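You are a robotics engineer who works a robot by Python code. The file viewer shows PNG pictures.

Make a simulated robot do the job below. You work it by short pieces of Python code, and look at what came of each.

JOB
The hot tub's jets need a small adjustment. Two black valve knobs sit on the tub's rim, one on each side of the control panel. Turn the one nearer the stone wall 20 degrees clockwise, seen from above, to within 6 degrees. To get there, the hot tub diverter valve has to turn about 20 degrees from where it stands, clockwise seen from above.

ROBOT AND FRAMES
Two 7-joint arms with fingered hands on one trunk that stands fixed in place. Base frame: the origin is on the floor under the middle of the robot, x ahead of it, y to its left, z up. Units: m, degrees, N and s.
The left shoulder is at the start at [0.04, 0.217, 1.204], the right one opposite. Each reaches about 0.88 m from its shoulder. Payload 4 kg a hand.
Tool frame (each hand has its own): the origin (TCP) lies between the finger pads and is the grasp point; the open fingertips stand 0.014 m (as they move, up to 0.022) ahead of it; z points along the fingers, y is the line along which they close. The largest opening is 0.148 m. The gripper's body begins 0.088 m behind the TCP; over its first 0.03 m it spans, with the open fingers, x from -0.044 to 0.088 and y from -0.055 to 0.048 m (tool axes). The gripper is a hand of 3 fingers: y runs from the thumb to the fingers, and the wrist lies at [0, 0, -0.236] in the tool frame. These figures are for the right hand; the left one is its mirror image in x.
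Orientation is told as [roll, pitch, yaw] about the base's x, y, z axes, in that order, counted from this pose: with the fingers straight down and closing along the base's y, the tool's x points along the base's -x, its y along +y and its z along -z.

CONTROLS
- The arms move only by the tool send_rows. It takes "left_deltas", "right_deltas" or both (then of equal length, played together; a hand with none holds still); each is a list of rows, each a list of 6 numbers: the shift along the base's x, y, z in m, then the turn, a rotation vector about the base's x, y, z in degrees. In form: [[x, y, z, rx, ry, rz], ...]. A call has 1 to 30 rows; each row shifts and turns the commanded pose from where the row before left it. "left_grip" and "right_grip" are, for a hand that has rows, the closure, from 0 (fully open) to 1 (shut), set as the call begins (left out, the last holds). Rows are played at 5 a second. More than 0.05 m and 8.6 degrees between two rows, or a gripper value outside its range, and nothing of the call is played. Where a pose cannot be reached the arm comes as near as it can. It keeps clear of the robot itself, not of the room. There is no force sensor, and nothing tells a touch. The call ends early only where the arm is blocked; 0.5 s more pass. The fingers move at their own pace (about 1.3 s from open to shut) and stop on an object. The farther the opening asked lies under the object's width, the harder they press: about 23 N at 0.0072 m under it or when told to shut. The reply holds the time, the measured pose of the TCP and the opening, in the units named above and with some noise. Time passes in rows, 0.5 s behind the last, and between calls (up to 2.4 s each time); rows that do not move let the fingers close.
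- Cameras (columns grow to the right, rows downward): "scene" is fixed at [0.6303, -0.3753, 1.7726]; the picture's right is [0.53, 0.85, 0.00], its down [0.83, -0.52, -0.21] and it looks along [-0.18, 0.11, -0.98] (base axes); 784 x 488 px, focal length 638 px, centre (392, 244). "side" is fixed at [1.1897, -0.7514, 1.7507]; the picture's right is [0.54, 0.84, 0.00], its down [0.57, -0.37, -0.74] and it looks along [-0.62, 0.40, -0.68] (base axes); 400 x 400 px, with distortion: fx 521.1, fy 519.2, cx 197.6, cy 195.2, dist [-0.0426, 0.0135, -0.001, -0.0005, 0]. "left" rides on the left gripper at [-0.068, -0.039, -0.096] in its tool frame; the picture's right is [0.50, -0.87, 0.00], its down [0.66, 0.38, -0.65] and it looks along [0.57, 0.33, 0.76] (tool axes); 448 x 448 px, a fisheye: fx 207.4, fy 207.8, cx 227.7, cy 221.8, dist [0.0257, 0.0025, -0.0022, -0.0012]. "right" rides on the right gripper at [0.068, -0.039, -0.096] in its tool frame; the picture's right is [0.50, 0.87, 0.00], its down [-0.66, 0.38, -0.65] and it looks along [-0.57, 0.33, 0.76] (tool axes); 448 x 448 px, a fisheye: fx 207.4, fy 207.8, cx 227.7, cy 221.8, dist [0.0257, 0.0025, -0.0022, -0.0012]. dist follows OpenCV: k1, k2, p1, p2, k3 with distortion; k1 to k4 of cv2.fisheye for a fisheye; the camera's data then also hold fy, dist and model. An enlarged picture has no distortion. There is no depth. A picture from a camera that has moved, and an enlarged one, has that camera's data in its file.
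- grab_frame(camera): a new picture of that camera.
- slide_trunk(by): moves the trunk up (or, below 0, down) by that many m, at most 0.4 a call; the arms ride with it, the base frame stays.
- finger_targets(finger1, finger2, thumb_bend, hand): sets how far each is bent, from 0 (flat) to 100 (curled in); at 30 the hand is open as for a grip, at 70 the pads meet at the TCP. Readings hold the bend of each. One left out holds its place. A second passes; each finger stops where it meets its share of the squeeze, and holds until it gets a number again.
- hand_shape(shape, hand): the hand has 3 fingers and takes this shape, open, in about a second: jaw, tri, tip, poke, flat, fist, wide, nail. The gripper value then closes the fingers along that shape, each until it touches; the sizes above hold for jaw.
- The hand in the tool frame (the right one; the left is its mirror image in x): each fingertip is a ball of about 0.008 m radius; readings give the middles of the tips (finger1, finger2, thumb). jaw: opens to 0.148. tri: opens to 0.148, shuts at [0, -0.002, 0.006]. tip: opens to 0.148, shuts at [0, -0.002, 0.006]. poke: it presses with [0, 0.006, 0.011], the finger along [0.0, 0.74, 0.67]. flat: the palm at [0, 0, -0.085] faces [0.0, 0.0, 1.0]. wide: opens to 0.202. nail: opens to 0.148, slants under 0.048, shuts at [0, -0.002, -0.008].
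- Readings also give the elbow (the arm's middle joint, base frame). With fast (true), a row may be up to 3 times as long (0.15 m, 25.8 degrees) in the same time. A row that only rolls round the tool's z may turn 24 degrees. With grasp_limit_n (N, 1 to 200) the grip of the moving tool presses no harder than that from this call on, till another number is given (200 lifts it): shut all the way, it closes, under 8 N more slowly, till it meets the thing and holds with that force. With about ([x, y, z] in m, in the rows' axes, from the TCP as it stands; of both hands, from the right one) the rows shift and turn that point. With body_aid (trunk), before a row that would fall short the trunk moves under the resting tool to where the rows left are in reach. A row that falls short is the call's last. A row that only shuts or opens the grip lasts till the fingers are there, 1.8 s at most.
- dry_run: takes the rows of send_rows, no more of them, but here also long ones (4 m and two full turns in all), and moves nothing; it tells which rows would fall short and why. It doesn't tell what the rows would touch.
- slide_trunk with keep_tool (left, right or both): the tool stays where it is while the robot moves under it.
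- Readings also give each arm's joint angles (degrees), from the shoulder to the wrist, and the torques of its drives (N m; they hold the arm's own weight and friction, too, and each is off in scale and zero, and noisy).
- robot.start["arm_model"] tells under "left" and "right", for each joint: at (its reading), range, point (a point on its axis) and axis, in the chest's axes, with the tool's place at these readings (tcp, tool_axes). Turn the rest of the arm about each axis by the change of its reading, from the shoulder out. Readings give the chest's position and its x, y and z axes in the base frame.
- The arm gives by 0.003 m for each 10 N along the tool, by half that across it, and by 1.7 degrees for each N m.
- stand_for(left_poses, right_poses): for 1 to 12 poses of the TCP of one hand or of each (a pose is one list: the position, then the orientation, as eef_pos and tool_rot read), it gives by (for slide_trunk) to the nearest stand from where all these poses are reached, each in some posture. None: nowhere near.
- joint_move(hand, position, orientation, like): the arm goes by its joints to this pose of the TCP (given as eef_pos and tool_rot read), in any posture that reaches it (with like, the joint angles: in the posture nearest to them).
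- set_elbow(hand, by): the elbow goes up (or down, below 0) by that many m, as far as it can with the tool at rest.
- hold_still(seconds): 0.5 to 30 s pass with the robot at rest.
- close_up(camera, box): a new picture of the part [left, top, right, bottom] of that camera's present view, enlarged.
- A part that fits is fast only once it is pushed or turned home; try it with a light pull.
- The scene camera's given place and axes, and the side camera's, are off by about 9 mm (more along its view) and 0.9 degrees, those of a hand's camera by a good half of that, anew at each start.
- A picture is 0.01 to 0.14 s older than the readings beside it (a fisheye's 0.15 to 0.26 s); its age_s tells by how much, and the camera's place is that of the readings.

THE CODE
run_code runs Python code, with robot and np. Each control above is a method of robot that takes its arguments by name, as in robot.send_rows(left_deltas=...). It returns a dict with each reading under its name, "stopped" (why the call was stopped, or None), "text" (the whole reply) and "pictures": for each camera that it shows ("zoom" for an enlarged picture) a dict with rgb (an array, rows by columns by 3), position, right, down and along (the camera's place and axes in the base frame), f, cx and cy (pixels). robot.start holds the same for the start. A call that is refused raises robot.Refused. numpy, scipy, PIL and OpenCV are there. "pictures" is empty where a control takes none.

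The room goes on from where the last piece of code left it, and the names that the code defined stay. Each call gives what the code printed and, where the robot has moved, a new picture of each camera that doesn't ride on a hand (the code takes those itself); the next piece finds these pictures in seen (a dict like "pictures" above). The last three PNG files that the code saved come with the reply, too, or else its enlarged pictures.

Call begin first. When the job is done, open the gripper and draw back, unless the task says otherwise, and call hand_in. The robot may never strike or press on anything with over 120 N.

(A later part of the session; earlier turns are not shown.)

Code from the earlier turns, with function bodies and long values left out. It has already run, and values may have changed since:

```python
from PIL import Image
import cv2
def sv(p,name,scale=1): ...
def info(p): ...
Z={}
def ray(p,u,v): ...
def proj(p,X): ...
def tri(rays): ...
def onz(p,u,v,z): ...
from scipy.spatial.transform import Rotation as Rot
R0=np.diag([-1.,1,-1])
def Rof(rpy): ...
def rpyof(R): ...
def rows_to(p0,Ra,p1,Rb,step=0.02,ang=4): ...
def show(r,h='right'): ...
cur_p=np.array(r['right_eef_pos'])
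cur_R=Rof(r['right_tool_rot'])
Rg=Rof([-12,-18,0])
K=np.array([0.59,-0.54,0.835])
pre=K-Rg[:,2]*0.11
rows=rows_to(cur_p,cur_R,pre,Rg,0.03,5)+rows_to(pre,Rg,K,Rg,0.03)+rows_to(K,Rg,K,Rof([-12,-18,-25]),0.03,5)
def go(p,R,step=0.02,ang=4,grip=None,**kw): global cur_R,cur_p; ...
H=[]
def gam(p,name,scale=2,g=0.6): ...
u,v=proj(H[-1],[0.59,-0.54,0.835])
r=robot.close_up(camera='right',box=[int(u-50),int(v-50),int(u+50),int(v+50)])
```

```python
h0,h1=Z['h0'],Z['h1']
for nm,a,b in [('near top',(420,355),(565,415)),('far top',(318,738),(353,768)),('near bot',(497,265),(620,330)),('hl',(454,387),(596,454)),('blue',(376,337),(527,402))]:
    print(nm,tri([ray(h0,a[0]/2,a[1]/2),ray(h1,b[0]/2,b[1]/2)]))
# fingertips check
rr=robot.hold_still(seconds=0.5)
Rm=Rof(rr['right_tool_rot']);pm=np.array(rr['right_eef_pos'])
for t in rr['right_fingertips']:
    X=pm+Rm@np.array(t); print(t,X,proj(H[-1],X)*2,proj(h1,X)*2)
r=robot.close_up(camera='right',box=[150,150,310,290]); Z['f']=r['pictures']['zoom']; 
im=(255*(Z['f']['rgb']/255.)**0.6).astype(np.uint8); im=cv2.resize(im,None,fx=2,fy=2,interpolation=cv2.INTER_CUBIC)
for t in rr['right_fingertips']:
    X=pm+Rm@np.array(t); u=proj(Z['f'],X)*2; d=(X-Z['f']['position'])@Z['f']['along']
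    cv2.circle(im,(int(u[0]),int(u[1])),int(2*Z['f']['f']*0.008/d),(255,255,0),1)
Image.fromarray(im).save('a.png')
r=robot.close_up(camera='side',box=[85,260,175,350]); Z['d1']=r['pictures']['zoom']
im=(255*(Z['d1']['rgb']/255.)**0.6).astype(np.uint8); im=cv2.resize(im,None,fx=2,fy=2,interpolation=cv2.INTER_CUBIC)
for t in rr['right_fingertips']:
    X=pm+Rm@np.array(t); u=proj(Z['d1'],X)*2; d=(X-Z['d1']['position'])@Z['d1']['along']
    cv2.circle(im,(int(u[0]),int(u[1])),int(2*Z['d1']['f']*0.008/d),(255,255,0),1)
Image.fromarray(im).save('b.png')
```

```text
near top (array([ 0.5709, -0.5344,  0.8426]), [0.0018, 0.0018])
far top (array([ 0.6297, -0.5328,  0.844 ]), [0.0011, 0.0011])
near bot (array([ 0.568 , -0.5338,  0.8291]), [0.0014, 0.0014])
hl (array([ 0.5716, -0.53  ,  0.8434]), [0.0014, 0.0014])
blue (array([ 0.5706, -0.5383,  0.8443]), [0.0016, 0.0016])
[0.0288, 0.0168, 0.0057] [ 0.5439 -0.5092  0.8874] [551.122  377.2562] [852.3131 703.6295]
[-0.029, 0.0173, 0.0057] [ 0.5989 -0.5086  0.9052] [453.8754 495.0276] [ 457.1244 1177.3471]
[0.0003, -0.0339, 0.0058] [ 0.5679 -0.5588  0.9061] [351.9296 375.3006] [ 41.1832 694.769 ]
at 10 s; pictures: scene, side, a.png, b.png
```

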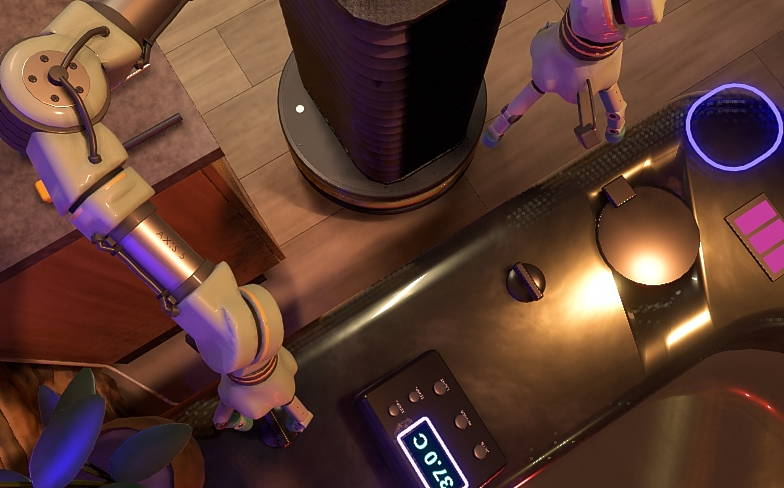

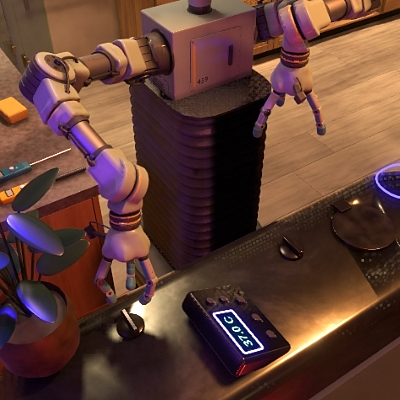

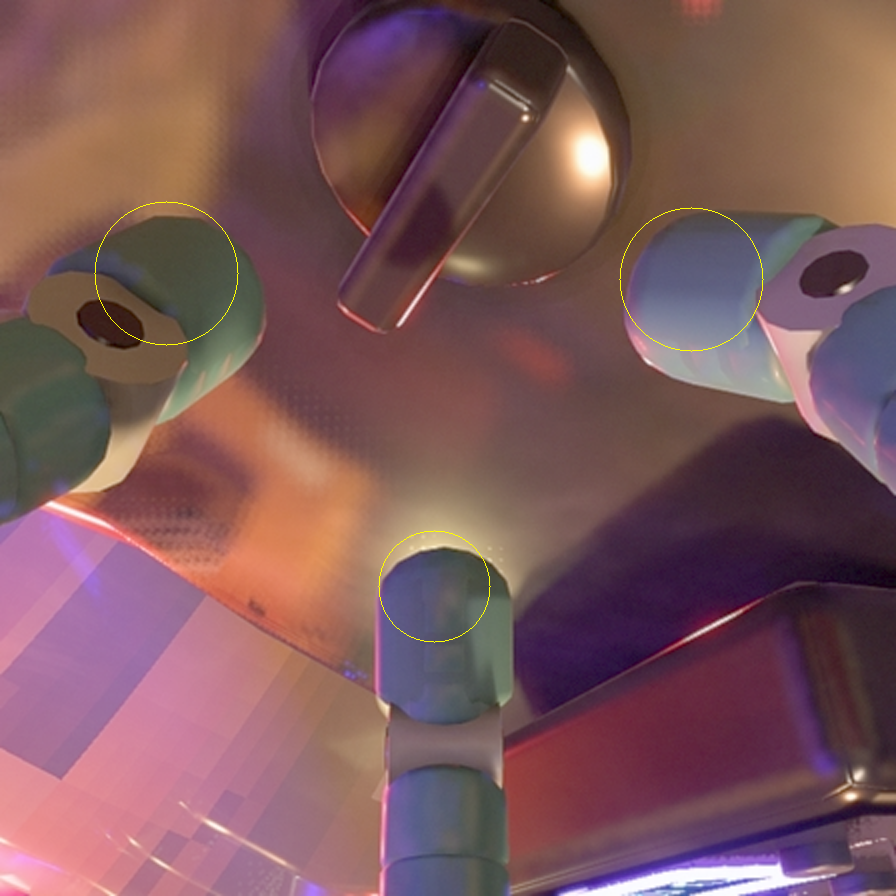

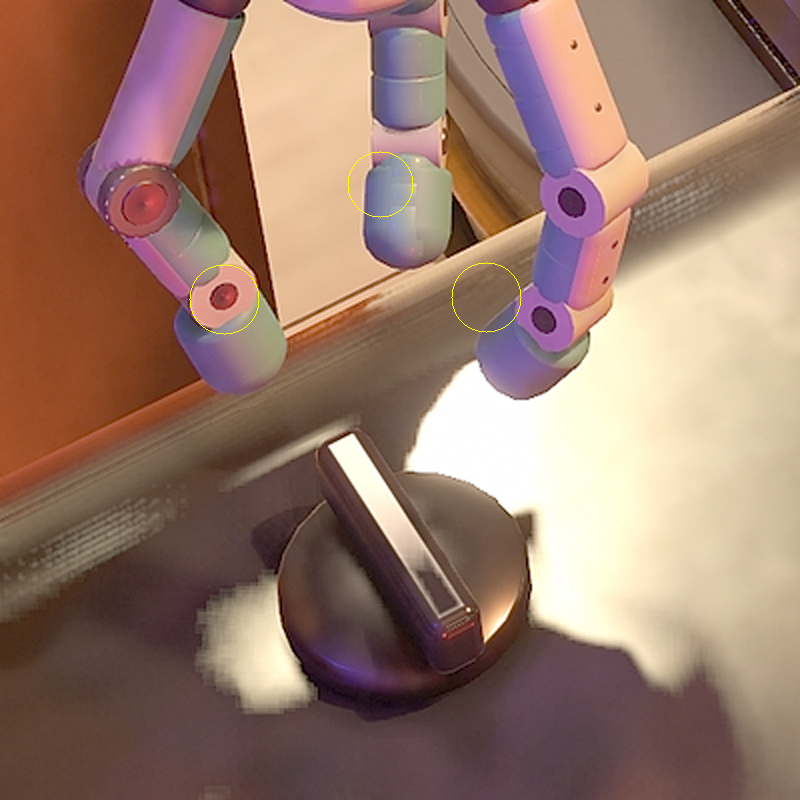

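```python
tips=[pm+Rm@np.array(t) for t in rr['right_fingertips']]
def corr(p,pts,uv,mode='rot'):
    from scipy.optimize import least_squares
    def mk(x):
        q=dict(p)
        if mode=='rot':
            Q=Rot.from_rotvec(x[0]*p['right']+x[1]*p['down']).as_matrix()
            for k in ['right','down','along']: q[k]=Q@p[k]
        else: q['position']=p['position']+x[0]*p['right']+x[1]*p['down']
        return q
    s=least_squares(lambda x:np.concatenate([proj(mk(x),X)-u for X,u in zip(pts,uv)]),[0,0])
    print(mode,s.x,s.fun); return s.x,mk(s.x)
xs,d1c=corr(Z['d1'],tips,np.array([(405,228),(519,358),(243,353)])/2)
for mode in ['rot','pos']:
    xh,fc=corr(Z['f'],tips,np.array([(700,296),(445,610),(185,296)])/2,mode)
    def ap(p,x,mode):
        q=dict(p)
        if mode=='rot':
            Q=Rot.from_rotvec(x[0]*p['right']+x[1]*p['down']).as_matrix()
            for k in ['right','down','along']: q[k]=Q@p[k]
        else: q['position']=p['position']+x[0]*p['right']+x[1]*p['down']
        return q
    a0,a1=ap(h0,xh,mode),ap(h1,xh,mode)
    for nm,a,b,c in [('near top',(420,355),(565,415),(340,436)),('far top',(318,738),(353,768),(452,612))]:
        print(nm,tri([ray(a0,a[0]/2,a[1]/2),ray(a1,b[0]/2,b[1]/2),ray(d1c,c[0]/2,c[1]/2)]),tri([ray(a1,b[0]/2,b[1]/2),ray(d1c,c[0]/2,c[1]/2)]))
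```

```text
rot [ 0.0113 -0.0057] [ 0.2165  4.5612 -3.7532 -3.8014  3.4827 -0.6804]
rot [ 0.0193 -0.0116] [ 1.7793  1.8957  0.7787 -1.1974 -2.4371 -0.5509]
near top (array([ 0.5615, -0.5377,  0.8506]), [0.0024, 0.0011, 0.0014]) (array([ 0.561 , -0.5388,  0.851 ]), [0.0001, 0.0001])
far top (array([ 0.6183, -0.5373,  0.8502]), [0.0019, 0.0004, 0.0016]) (array([ 0.6178, -0.5381,  0.8501]), [0.0006, 0.0006])
pos [-0.0015 -0.0024] [ 2.5096  2.6375 -0.0183 -3.0166 -2.4865 -0.2763]
near top (array([ 0.5622, -0.5368,  0.851 ]), [0.0038, 0.0015, 0.0024]) (array([ 0.5612, -0.5386,  0.8513]), [0.0004, 0.0004])
far top (array([ 0.6191, -0.5359,  0.8508]), [0.0035, 0.0005, 0.0031]) (array([ 0.6181, -0.5375,  0.8506]), [0.0013, 0.0013])
at 10 s; pictures: none, as the robot has not moved
```

```python
xh,fc=corr(Z['f'],tips,np.array([(700,296),(445,610),(185,296)])/2,'rot')
a0,a1=ap(h0,xh,'rot'),ap(h1,xh,'rot')
def overlay(p,name,C,th=0,L=0.064,W=0.014,Hh=0.017,Rr=0.030,zd=0.832,zb=0.820,extra=()):
    im=(255*(p['rgb']/255.)**0.6).astype(np.uint8); im=cv2.resize(im,None,fx=2,fy=2,interpolation=cv2.INTER_CUBIC)
    c,s=np.cos(np.radians(th)),np.sin(np.radians(th))
    def P(X): return tuple(int(round(a)) for a in proj(p,X)*2+0.5)
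    for z in [C[2],C[2]-Hh]:
        q=[P([C[0]+c*a-s*b,C[1]+s*a+c*b,z]) for a,b in [(L/2,W/2),(L/2,-W/2),(-L/2,-W/2),(-L/2,W/2)]]
        cv2.polylines(im,[np.array(q)],True,(0,255,0) if z==C[2] else (0,255,255),1)
    for z,col in [(zd,(255,255,0)),(zb,(255,0,0))]:
        q=[P([C[0]+Rr*np.cos(t),C[1]+Rr*np.sin(t),z]) for t in np.linspace(0,6.283,60)]
        cv2.polylines(im,[np.array(q)],True,col,1)
    for X in extra:
        d=(X-p['position'])@p['along']; cv2.circle(im,P(X),int(2*p['f']*0.008/d),(255,0,255),1)
    Image.fromarray(im).save(name)
C=np.array([0.5895,-0.5382,0.8505])
overlay(a0,'a.png',C);overlay(a1,'b.png',C);overlay(d1c,'c.png',C)
for rp in [[-9,-3,0],[-10,-5,0]]:
    Rt=Rof(rp); G=np.array([0.59,-0.533,0.852])
    Rt2=Rot.from_euler('z',-26,degrees=True).as_matrix()@Rt
    rows=rows_to(cur_p,cur_R,G+[0,0,0.04],Rt)+rows_to(G+[0,0,0.04],Rt,G,Rt)+rows_to(G,Rt,G,Rt2)+rows_to(G,Rt2,G+[0,0,0.05],Rt2)
    print(rp,robot.dry_run(right_deltas=rows)['text'])
```

```text
rot [ 0.0193 -0.0116] [ 1.7793  1.8957  0.7787 -1.1974 -2.4371 -0.5509]
[-9, -3, 0] right hand would fall short: row 8, 10, 12, 14 (row 8: joint 1, 2 at its end (1 is at the shoulder); short by 0.001 m and 4.0 degrees; another posture of the arm reaches the last pose; with body_aid the robot looks for a place from which the rows are in reach)
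right fingertips at the last pose, as now bent (base frame): [[0.572, -0.507, 0.892], [0.624, -0.533, 0.895], [0.576, -0.565, 0.901]]
[-10, -5, 0] right hand would fall short: row 12, 14 (row 12: joint 1, 2 at its end (1 is at the shoulder); short by 0.002 m and 4.0 degrees; another posture of the arm reaches the last pose; with body_aid the robot looks for a place from which the rows are in reach)
right fingertips at the last pose, as now bent (base frame): [[0.572, -0.507, 0.89], [0.624, -0.533, 0.896], [0.576, -0.565, 0.902]]
at 10 s; pictures: scene, side, a.png, b.png, c.png
```

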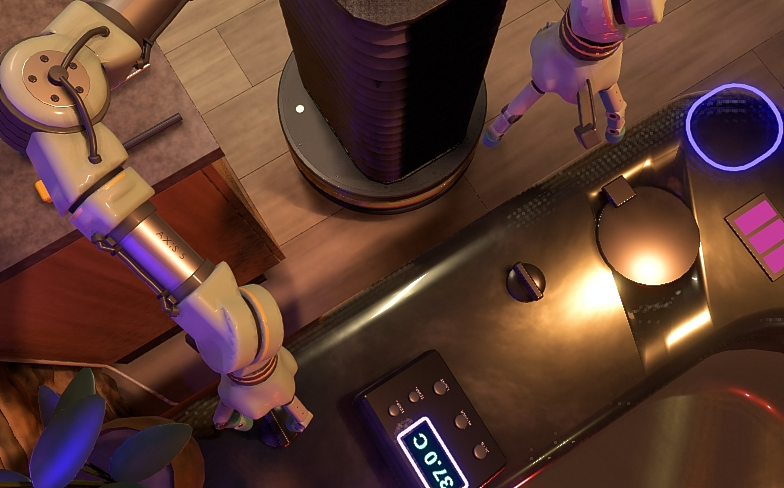

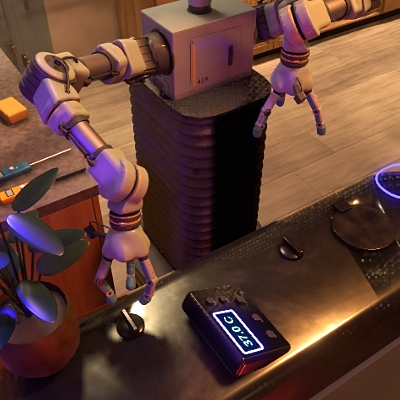

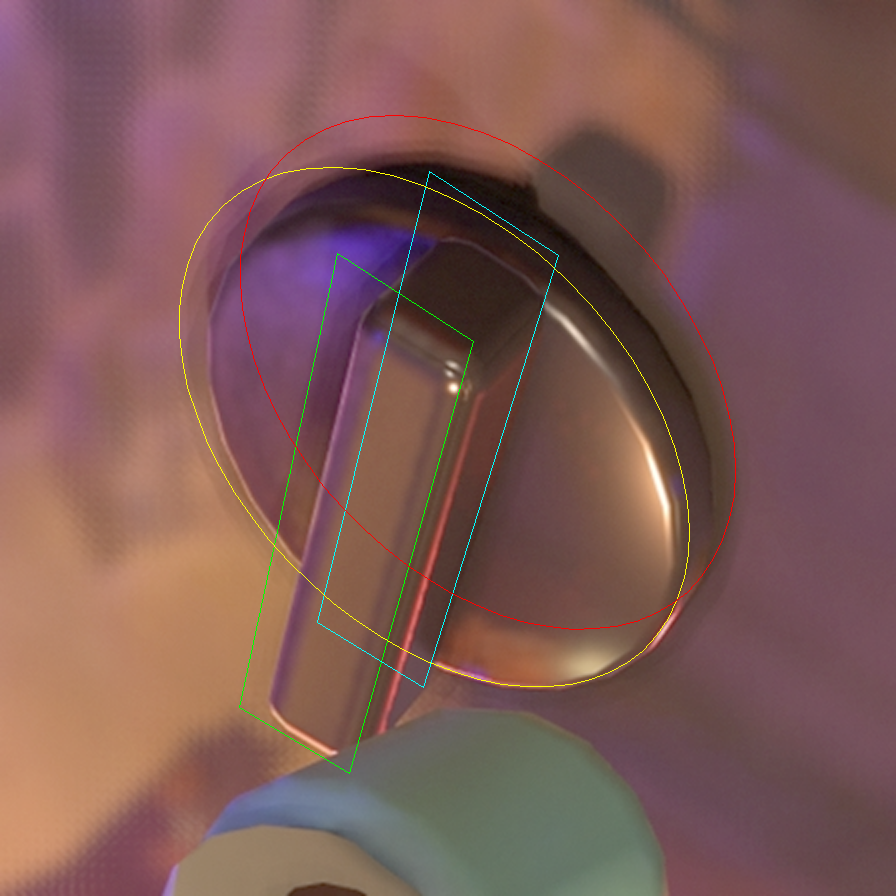

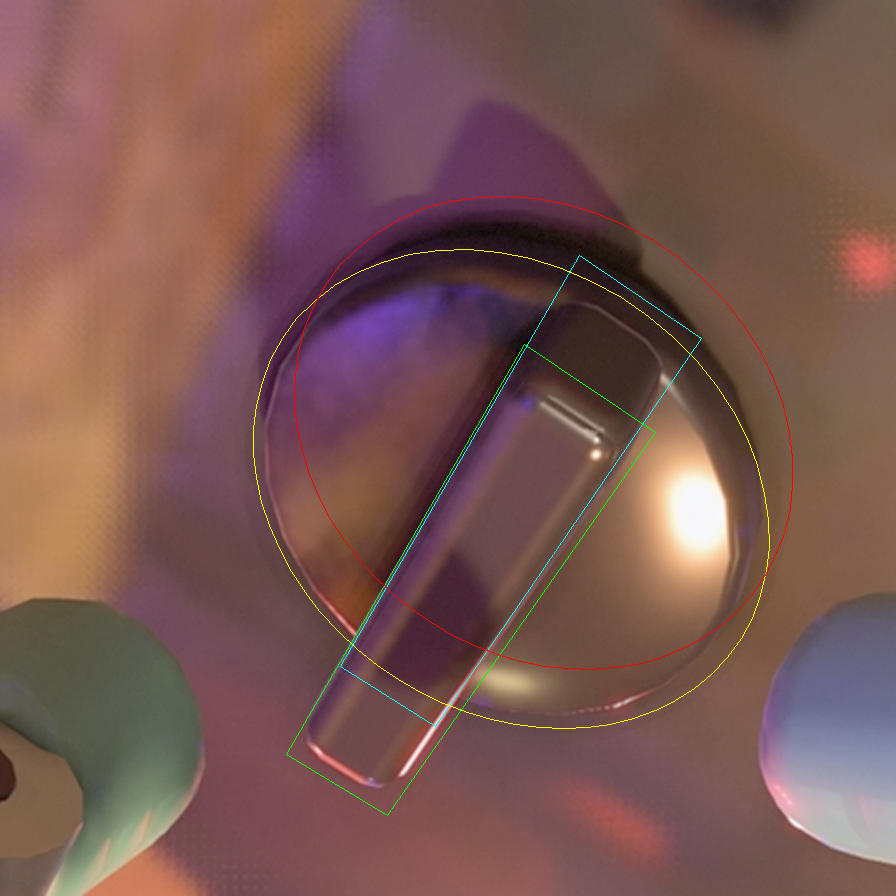

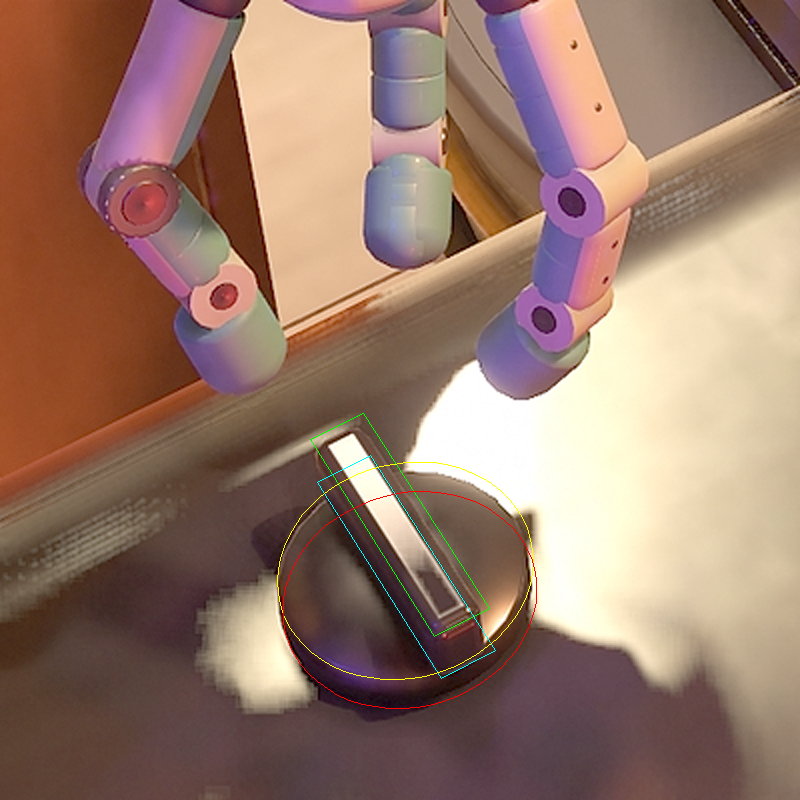

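```python
from scipy.optimize import least_squares
AM=robot.start['arm_model']['right']
def fk(q,chest):
    R=np.eye(3);t=np.zeros(3);pts=[]
    for i in range(7):
        pt=np.array(AM['point'][i]);ax=np.array(AM['axis'][i]);ax=ax/np.linalg.norm(ax)
        pts.append(R@pt+t)
        Q=Rot.from_rotvec(ax*np.radians(q[i]-AM['at'][i])).as_matrix()
        t=t+R@(pt-Q@pt);R=R@Q
    cp,ca=chest
    return cp+ca@(R@np.array(AM['tcp'])+t), ca@R@np.array(AM['tool_axes']).T, np.array([cp+ca@p for p in pts])
ch=(np.array(rr['chest position']),np.array(rr['chest axes']).T)
q0=np.array(rr['right_joint angles']); p,R,pts=fk(q0,ch); print(p,rpyof(R),rr['right_eef_pos'],pts[3],ch[0])
lo,hi=np.array(AM['range']).T
def ik(P,Rt,ch,j,val,q0):
    def f(q):
        p,R,_=fk(q,ch); return np.r_[(p-P)*1000,Rot.from_matrix(R@Rt.T).as_rotvec(degrees=True)*3,(q[j]-val)*0.3]
    s=least_squares(f,q0,bounds=(lo,hi)); return s.x,np.abs(s.fun[:6]).max()
G=np.array([0.59,-0.533,0.852]); Rt=Rof([-10,-5,0]); Rt2=Rot.from_euler('z',-24,degrees=True).as_matrix()@Rt
for dz in [0.05,0,-0.05]:
  c2=(ch[0]+[0,0,dz],ch[1])
  for v in [60,45,30,15,0,-15]:
    for Rx in [Rt2]:
        q,e=ik(G,Rx,c2,2,v,q0); print(dz,v,np.round(q),round(e,2),fk(q,c2)[2][3])
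```

```text
[ 0.5634 -0.5222  0.9084] [-11.9504 -18.2459   0.1272] [0.5685, -0.5244, 0.9049] [ 0.2313 -0.5039  1.2257] [ 0.0034 -0.0019  1.1043]
0.05 60 [-66. 146.   6.  64. -53.  48. 100.] 16.83 [ 0.3305 -0.416   1.2518]
0.05 45 [-66. 147.   5.  64. -51.  48.  99.] 16.72 [ 0.3323 -0.4131  1.2526]
0.05 30 [-66. 147.   4.  64. -51.  48.  99.] 16.82 [ 0.3322 -0.4131  1.2525]
0.05 15 [-66. 147.   4.  64. -51.  48.  99.] 16.93 [ 0.3322 -0.4132  1.2525]
0.05 0 [-66. 147.   4.  64. -50.  48.  98.] 17.03 [ 0.3322 -0.4132  1.2525]
0.05 -15 [-66. 147.   4.  64. -50.  48.  98.] 17.14 [ 0.3322 -0.4133  1.2525]
0 60 [-66. 144.  16.  56. -65.  66.  94.] 7.15 [ 0.3245 -0.4252  1.2003]
0 45 [-66. 145.  13.  56. -62.  65.  92.] 6.47 [ 0.3282 -0.4195  1.2015]
0 30 [-66. 147.  10.  55. -57.  64.  91.] 5.82 [ 0.3325 -0.4124  1.2031]
0 15 [-66. 147.   9.  55. -55.  64.  90.] 5.8 [ 0.3333 -0.4111  1.2033]
0 0 [-66. 147.   9.  55. -55.  64.  90.] 5.92 [ 0.3333 -0.4111  1.2033]
0 -15 [-66. 147.   9.  55. -55.  64.  90.] 6.04 [ 0.3333 -0.4112  1.2033]
-0.05 60 [-66. 140.  32.  51. -83.  83.  89.] 2.86 [ 0.3144 -0.4387  1.1494]
-0.05 45 [-66. 141.  29.  50. -81.  83.  88.] 1.84 [ 0.3179 -0.4339  1.1503]
-0.05 30 [-66. 143.  26.  49. -76.  82.  86.] 0.59 [ 0.3225 -0.4274  1.1514]
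-0.05 15 [-65. 146.  15.  48. -64.  78.  84.] 0.0 [ 0.3304 -0.4119  1.1602]
-0.05 0 [-64. 147.  13.  48. -61.  77.  84.] 0.6 [ 0.3308 -0.4096  1.1633]
-0.05 -15 [-64. 147.  12.  49. -60.  76.  84.] 1.25 [ 0.33   -0.4098  1.165 ]
at 10 s; pictures: none, as the robot has not moved
```

```python
print('counter corner',tri([ray(seen['scene'],220,149),ray(seen['side'],106,182)]))
for dz in [-0.08,-0.1,-0.13]:
  c2=(ch[0]+[0,0,dz],ch[1])
  for v in [45,30,15,0]:
    for PP,Rx in [(G,Rt),(G,Rt2),(G+[0,0,0.05],Rt2)]:
        q,e=ik(PP,Rx,c2,2,v,q0); print(dz,v,np.round(q),round(e,2),fk(q,c2)[2][3])
```

```text
counter corner (array([ 0.2135, -0.4105,  0.8737]), [0.0065, 0.0065])
-0.08 45 [-65. 134.  45.  54. -97.  89.  66.] 0.0 [ 0.2942 -0.4619  1.1187]
-0.08 45 [-66. 140.  38.  48. -91.  92.  84.] 0.68 [ 0.3142 -0.4381  1.1214]
-0.08 45 [ -65.  140.   45.   42. -100.  103.   77.] 0.0 [ 0.314  -0.4333  1.1323]
-0.08 30 [-61. 139.  30.  54. -81.  81.  66.] 0.0 [ 0.2999 -0.4465  1.1397]
-0.08 30 [-65. 142.  30.  47. -82.  89.  83.] 0.0 [ 0.3189 -0.4285  1.1292]
-0.08 30 [-61. 144.  30.  42. -84.  96.  77.] 0.0 [ 0.3173 -0.4205  1.148 ]
-0.08 15 [-58. 144.  15.  54. -64.  74.  63.] 0.0 [ 0.3089 -0.4254  1.158 ]
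-0.08 15 [-62. 147.  15.  47. -65.  82.  81.] 0.0 [ 0.3265 -0.41    1.1435]
-0.08 15 [-59. 147.  18.  43. -70.  91.  76.] 0.18 [ 0.3213 -0.4074  1.1592]
-0.08 0 [-57. 147.   7.  54. -54.  71.  60.] 0.24 [ 0.3148 -0.412   1.1661]
-0.08 0 [-62. 147.  13.  47. -63.  81.  81.] 0.68 [ 0.326  -0.4092  1.1461]
-0.08 0 [-59. 147.  17.  44. -69.  90.  77.] 1.04 [ 0.3197 -0.4078  1.1619]
-0.1 45 [-64. 135.  45.  53. -97.  92.  64.] 0.0 [ 0.2933 -0.4594  1.1074]
-0.1 45 [-66. 139.  43.  46. -96.  97.  81.] 0.17 [ 0.3134 -0.4385  1.1029]
-0.1 45 [ -63.  141.   45.   40. -101.  106.   74.] 0.0 [ 0.3155 -0.4276  1.1195]
-0.1 30 [-59. 139.  30.  53. -82.  84.  64.] 0.0 [ 0.2981 -0.4442  1.1281]
-0.1 30 [-63. 143.  30.  45. -83.  92.  81.] 0.0 [ 0.3177 -0.4259  1.1173]
-0.1 30 [-60. 145.  30.  40. -85. 100.  74.] 0.0 [ 0.3181 -0.4156  1.1339]
-0.1 15 [-57. 144.  15.  53. -65.  77.  61.] 0.0 [ 0.3063 -0.4234  1.1461]
-0.1 15 [-61. 147.  15.  45. -66.  86.  79.] 0.02 [ 0.3244 -0.4084  1.1311]
-0.1 15 [-59. 147.  20.  40. -74.  96.  74.] 0.39 [ 0.3201 -0.4064  1.1431]
-0.1 0 [-56. 147.   8.  53. -56.  74.  59.] 0.28 [ 0.311  -0.4117  1.1535]
-0.1 0 [-60. 147.  14.  46. -65.  85.  80.] 0.78 [ 0.3232 -0.4088  1.1333]
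-0.1 0 [-58. 147.  19.  42. -73.  94.  74.] 1.33 [ 0.3181 -0.407   1.1464]
-0.13 45 [-61. 136.  45.  51. -98.  96.  60.] 0.0 [ 0.293  -0.454   1.0899]
-0.13 45 [ -65.  140.   45.   42. -100.  103.   77.] 0.0 [ 0.314  -0.4333  1.0823]
-0.13 45 [ -62.  144.   45.   34. -103.  111.   68.] 0.0 [ 0.3202 -0.4161  1.0984]
-0.13 30 [-57. 140.  30.  51. -83.  89.  60.] 0.0 [ 0.2966 -0.4393  1.1096]
-0.13 30 [-61. 144.  30.  42. -84.  96.  77.] 0.0 [ 0.3173 -0.4205  1.098 ]
-0.13 30 [-60. 146.  30.  34. -87. 106.  68.] 0.0 [ 0.3219 -0.406   1.1102]
-0.13 15 [-55. 145.  15.  51. -66.  82.  58.] 0.0 [ 0.3035 -0.4194  1.1268]
-0.13 15 [-59. 147.  18.  43. -70.  91.  76.] 0.18 [ 0.3213 -0.4074  1.1092]
-0.13 15 [-58. 147.  25.  36. -81. 103.  70.] 1.06 [ 0.3195 -0.4045  1.117 ]
-0.13 0 [-54. 147.   9.  51. -59.  79.  57.] 0.37 [ 0.3063 -0.411   1.1328]
-0.13 0 [-59. 147.  17.  44. -69.  90.  77.] 1.04 [ 0.3197 -0.4078  1.1119]
-0.13 0 [-57. 147.  23.  38. -79. 101.  71.] 2.14 [ 0.3167 -0.4053  1.1213]
at 10 s; pictures: none, as the robot has not moved
```

```python
r=robot.slide_trunk(by=-0.08,keep_tool='both'); show(r); print(r['chest position'],r['left_eef_pos'])
cur_p=np.array(r['right_eef_pos']); cur_R=Rof(r['right_tool_rot'])
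for rp in [[-9,-8,0],[-10,-6,0]]:
    Rt=Rof(rp); G=np.array([0.59,-0.533,0.852])
    Rt2=Rot.from_euler('z',-28,degrees=True).as_matrix()@Rt
    rows=rows_to(cur_p,cur_R,G+[0,0,0.04],Rt)+rows_to(G+[0,0,0.04],Rt,G,Rt)+rows_to(G,Rt,G,Rt2)+rows_to(G,Rt2,G+[-0.01,0.01,0.05],Rt2)
    print(rp,robot.dry_run(right_deltas=rows)['text'])
```

```text
stopped None
  eef_pos [0.5691, -0.5258, 0.9058]
  tool_rot [-11.9, -18.1, 0.1]
  finger_gap 0.0521
  bend [56.0, 56.0, 55.0]
  fingertips [[0.0288, 0.0168, 0.0057], [-0.029, 0.0173, 0.0057], [0.0003, -0.0339, 0.0058]]
  joint angles [-42.8, 127.7, 28.8, 81.3, -96.6, 71.7, 88.6]
  joint torques [14.24, 10.14, 6.14, -3.39, -0.38, 0.05, 0.0]
  elbow [0.2159, -0.4975, 1.1791]
[0.0048, -0.0015, 1.0275] [0.4504, -0.0393, 1.0784]
[-9, -8, 0] every row is in reach
right fingertips at the last pose, as now bent (base frame): [[0.563, -0.495, 0.889], [0.614, -0.522, 0.897], [0.563, -0.552, 0.901]]
[-10, -6, 0] every row is in reach
right fingertips at the last pose, as now bent (base frame): [[0.562, -0.495, 0.89], [0.613, -0.522, 0.896], [0.563, -0.552, 0.902]]
at 12 s; pictures: scene, side
```

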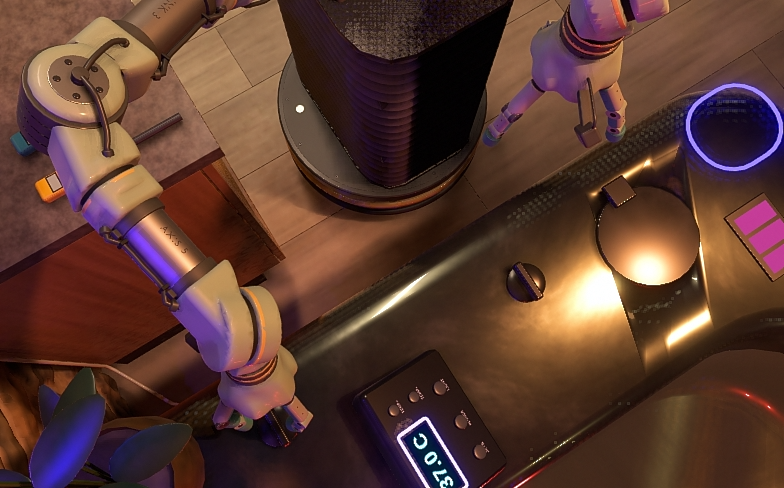

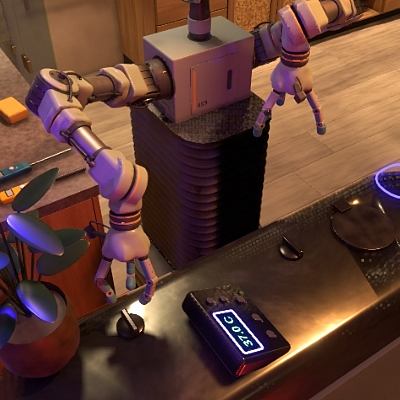

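```python
Rt=Rof([-9,-8,0.5])
mid=np.array([0.5895,-0.5382,0.848])
G=mid-Rt@np.array([0,-0.0048,0.006]); print(G)
r=go(G+[0,0,0.025],Rt,step=0.01,ang=2,grip=0.73)
def look(th=0,Cc=None,tag=''):
    rr=robot.hold_still(seconds=0.5)
    Rm=Rof(rr['right_tool_rot']);pm=np.array(rr['right_eef_pos'])
    tp=[pm+Rm@np.array(t) for t in rr['right_fingertips']]; print('tips',np.array(tp))
    Cc=C if Cc is None else Cc
    p=robot.close_up(camera='right',box=[150,130,310,290])['pictures']['zoom']; ph=ap(p,xh,'rot')
    overlay(ph,'a.png',Cc,th,L=0.058,W=0.012,Hh=0.018,Rr=0.0285,zd=0.831,zb=0.822,extra=tp)
    p=robot.close_up(camera='side',box=[95,285,165,355])['pictures']['zoom']; ps=ap(p,xs,'rot')
    overlay(ps,'b.png',Cc,th,L=0.058,W=0.012,Hh=0.018,Rr=0.0285,zd=0.831,zb=0.822,extra=tp)
    return ph,ps,rr
L1=look(0.5)
```

```text
[ 0.5887 -0.5325  0.8531]
stopped None
  eef_pos [0.5891, -0.5309, 0.8784]
  tool_rot [-9.0, -8.0, 0.6]
  finger_gap 0.039
  bend [60.0, 60.0, 59.0]
  fingertips [[0.0236, 0.0141, 0.0064], [-0.0237, 0.0139, 0.0059], [-0.0004, -0.0278, 0.0063]]
  joint angles [-55.6, 135.2, 31.6, 60.7, -85.0, 80.6, 68.8]
  joint torques [16.52, 7.58, 4.95, -3.92, -0.22, 0.17, -0.02]
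  elbow [0.2775, -0.4655, 1.1612]
tips [[ 0.5668 -0.5181  0.8666]
 [ 0.6136 -0.5177  0.8738]
 [ 0.5901 -0.5592  0.8766]]
at 14 s; pictures: scene, side, a.png, b.png
```

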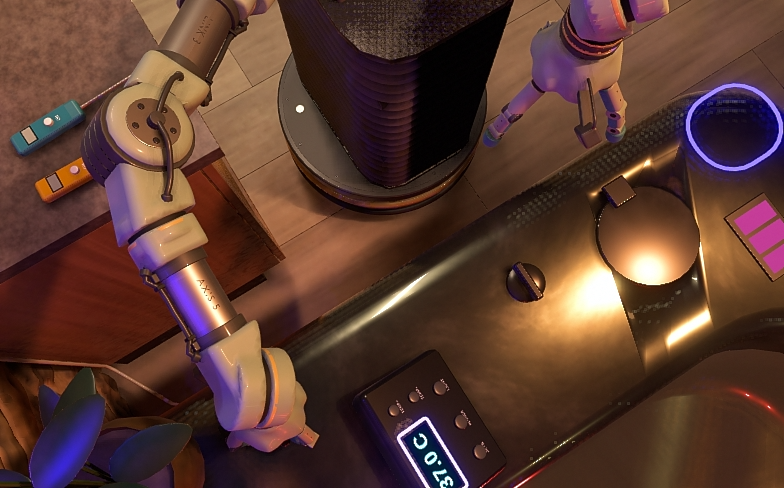

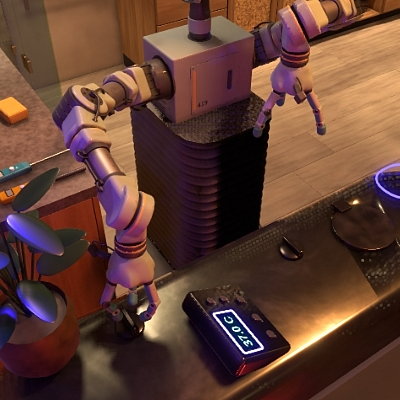

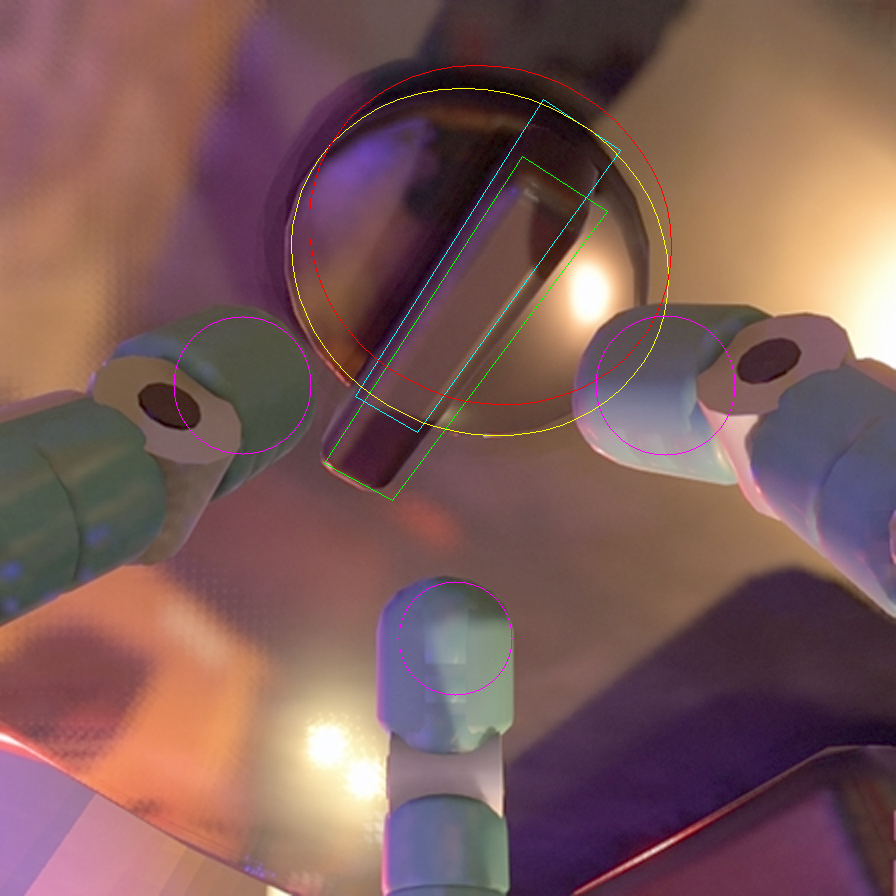

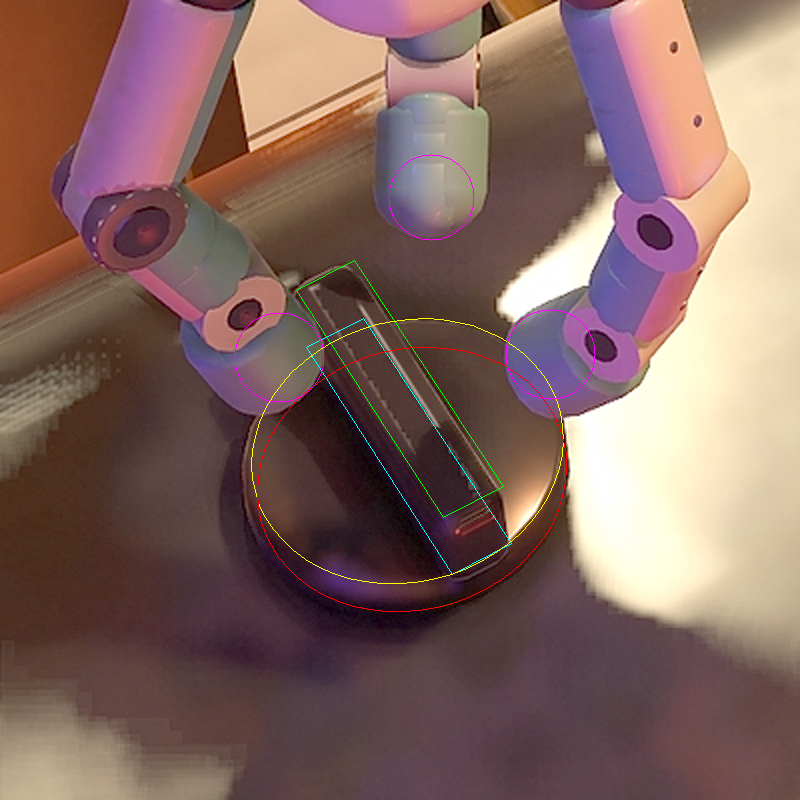

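```python
C=np.array([0.5905,-0.539,0.850])
G=np.array([0.5893,-0.5340,0.8540])
r=go(G,Rt,step=0.005)
L2=look(0.5)
```

```text
stopped None
  eef_pos [0.5882, -0.5333, 0.8544]
  tool_rot [-9.0, -8.1, 0.6]
  finger_gap 0.039
  bend [60.0, 60.0, 59.0]
  fingertips [[0.0236, 0.0141, 0.0064], [-0.0237, 0.0139, 0.0059], [-0.0004, -0.0278, 0.0063]]
  joint angles [-57.9, 134.5, 31.8, 61.5, -84.8, 77.4, 70.8]
  joint torques [16.59, 6.53, 4.85, -3.66, -0.28, 0.01, 0.04]
  elbow [0.2801, -0.4702, 1.1451]
tips [[ 0.5657 -0.5206  0.8427]
 [ 0.6125 -0.5202  0.8499]
 [ 0.589  -0.5617  0.8527]]
at 16 s; pictures: scene, side, a.png, b.png
```

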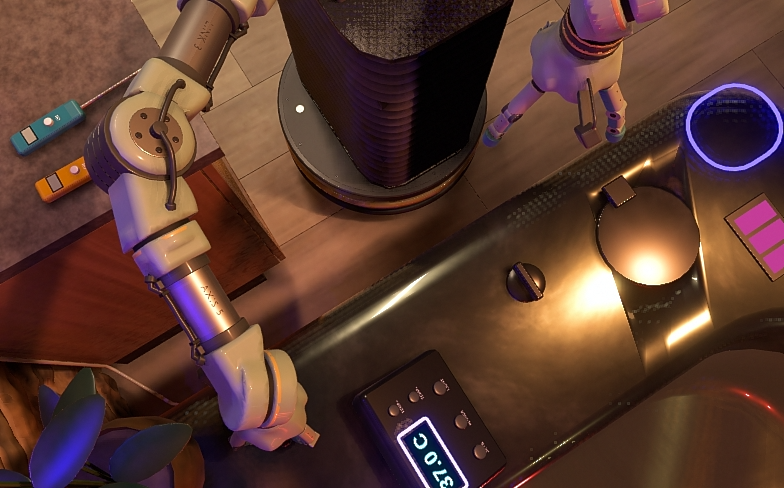

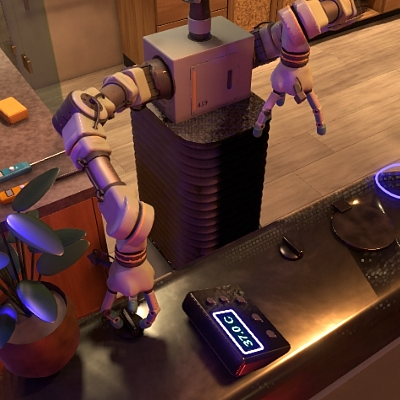

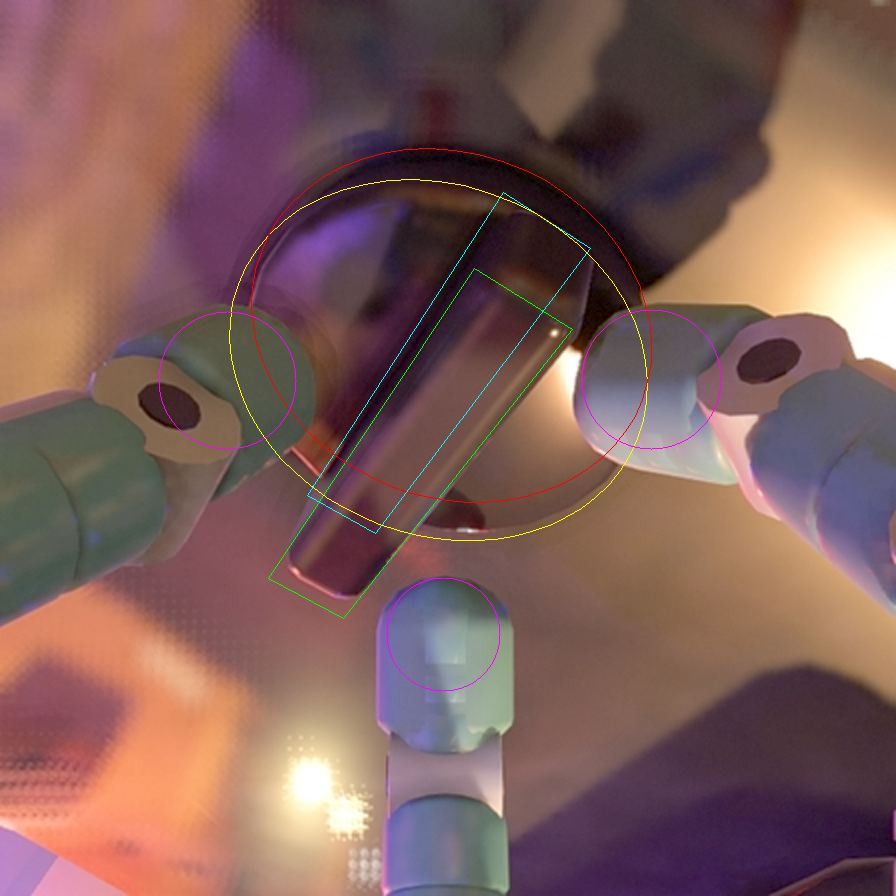

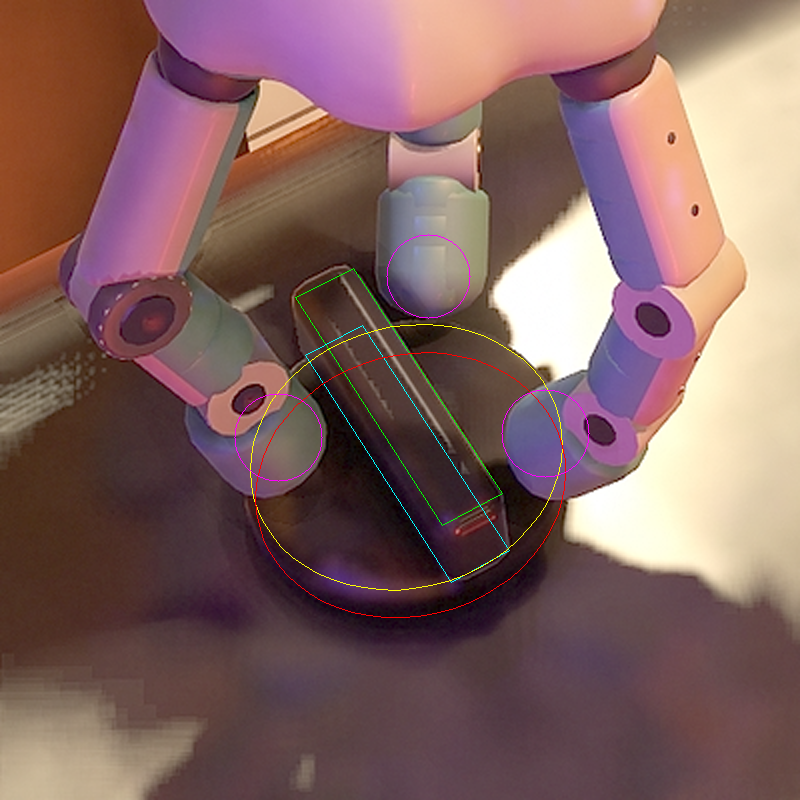

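```python
G=np.array([0.5898,-0.5340,0.8528])
r=go(G,Rt,step=0.005)
r=robot.send_rows(right_deltas=[[0]*6]*4,right_grip=1.0,grasp_limit_n=12); show(r)
L3=look(0.5)
```

```text
stopped None
  eef_pos [0.5903, -0.5327, 0.8524]
  tool_rot [-9.0, -8.1, 0.6]
  finger_gap 0.039
  bend [60.0, 60.0, 59.0]
  fingertips [[0.0236, 0.0141, 0.0064], [-0.0237, 0.0139, 0.0059], [-0.0004, -0.0278, 0.0063]]
  joint angles [-57.9, 134.5, 31.8, 61.6, -84.8, 77.2, 71.0]
  joint torques [16.53, 7.37, 5.05, -3.4, -0.3, 0.09, 0.03]
  elbow [0.2801, -0.4702, 1.1451]
stopped None
  eef_pos [0.5893, -0.5316, 0.8517]
  tool_rot [-8.9, -8.1, 0.6]
  finger_gap 0.0154
  bend [71.0, 70.0, 63.0]
  fingertips [[0.0051, 0.0059, 0.005], [-0.007, 0.0065, 0.0043], [0.0001, -0.0189, 0.0056]]
  joint angles [-58.1, 134.5, 31.9, 61.5, -84.6, 77.2, 70.9]
  joint torques [17.86, 6.42, 4.8, -4.32, -0.73, -0.22, -0.04]
  elbow [0.2801, -0.4671, 1.1469]
tips [[ 0.5851 -0.5267  0.8453]
 [ 0.597  -0.5259  0.8476]
 [ 0.5899 -0.5512  0.8492]]
at 19 s; pictures: scene, side, a.png, b.png
```

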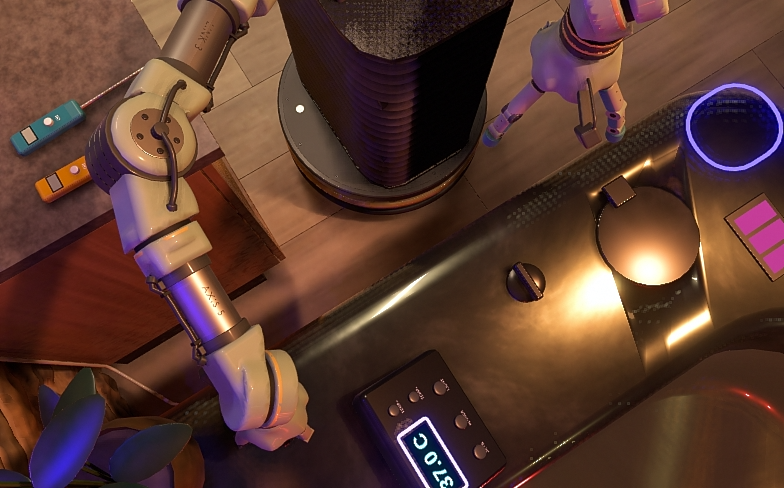

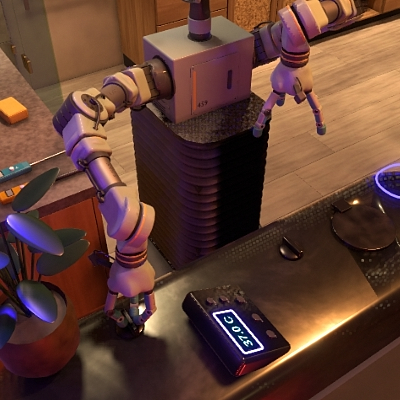

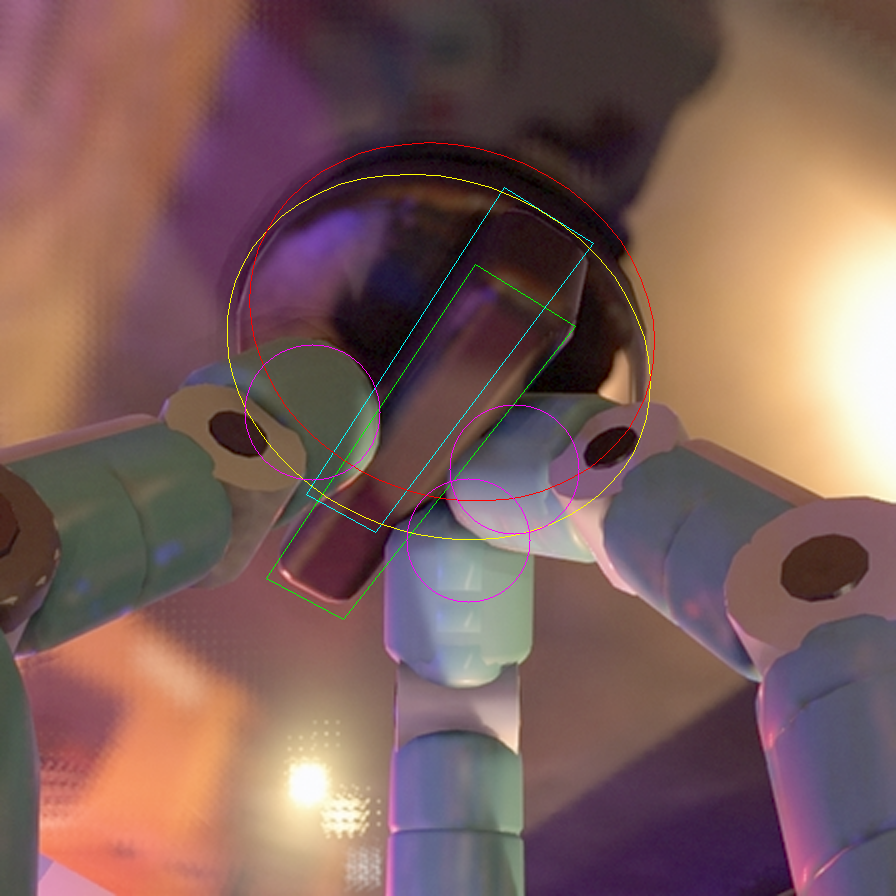

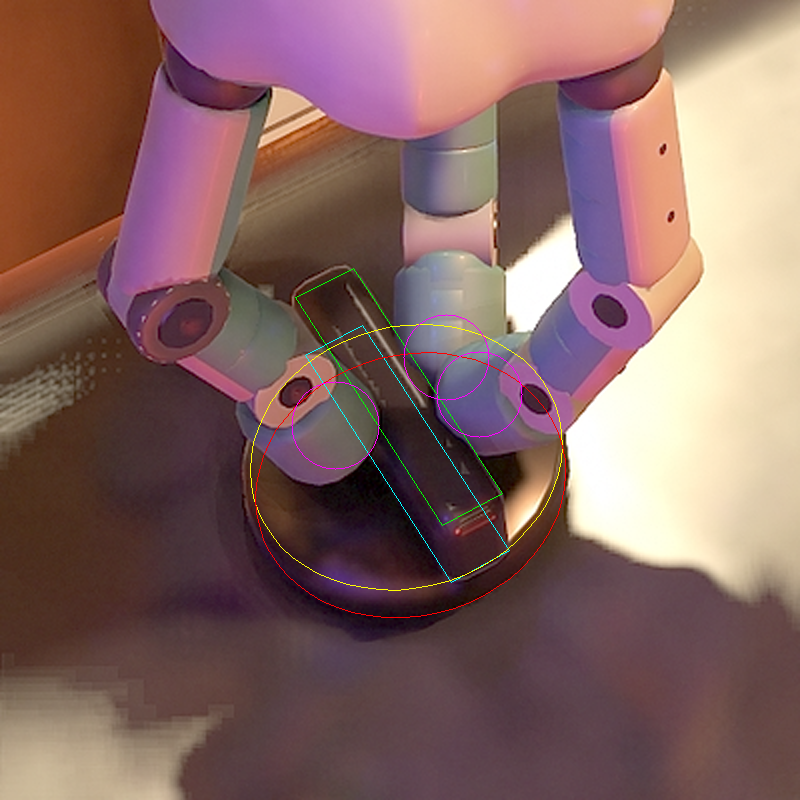

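```python
AX=np.array([0.5905,-0.5385,0])
def turn(deg,step=2,**kw):
    global cur_p,cur_R
    n=int(np.ceil(abs(deg)/step)); rows=[]; Q=Rot.from_euler('z',deg/n,degrees=True).as_matrix()
    for i in range(n):
        p=AX+Q@(cur_p-AX); rows.append(list(map(float,np.r_[p-cur_p,0,0,deg/n]))); cur_p=p; cur_R=Q@cur_R
    r=robot.send_rows(right_deltas=rows,**kw); show(r); return r
r=turn(-10)
L4=look(-9.5)
```

```text
stopped None
  eef_pos [0.5912, -0.5325, 0.852]
  tool_rot [-9.1, -7.7, -9.3]
  finger_gap 0.0147
  bend [70.0, 70.0, 63.0]
  fingertips [[0.0051, 0.0059, 0.005], [-0.0057, 0.0074, 0.0043], [0.0001, -0.0189, 0.0056]]
  joint angles [-59.1, 136.8, 30.5, 58.9, -83.9, 79.1, 79.1]
  joint torques [17.2, 5.99, 3.57, -4.56, -0.76, 0.21, 0.1]
  elbow [0.29, -0.4544, 1.1483]
tips [[ 0.5878 -0.5268  0.8455]
 [ 0.5986 -0.527   0.8474]
 [ 0.5882 -0.5518  0.8495]]
at 21 s; pictures: scene, side, a.png, b.png
```

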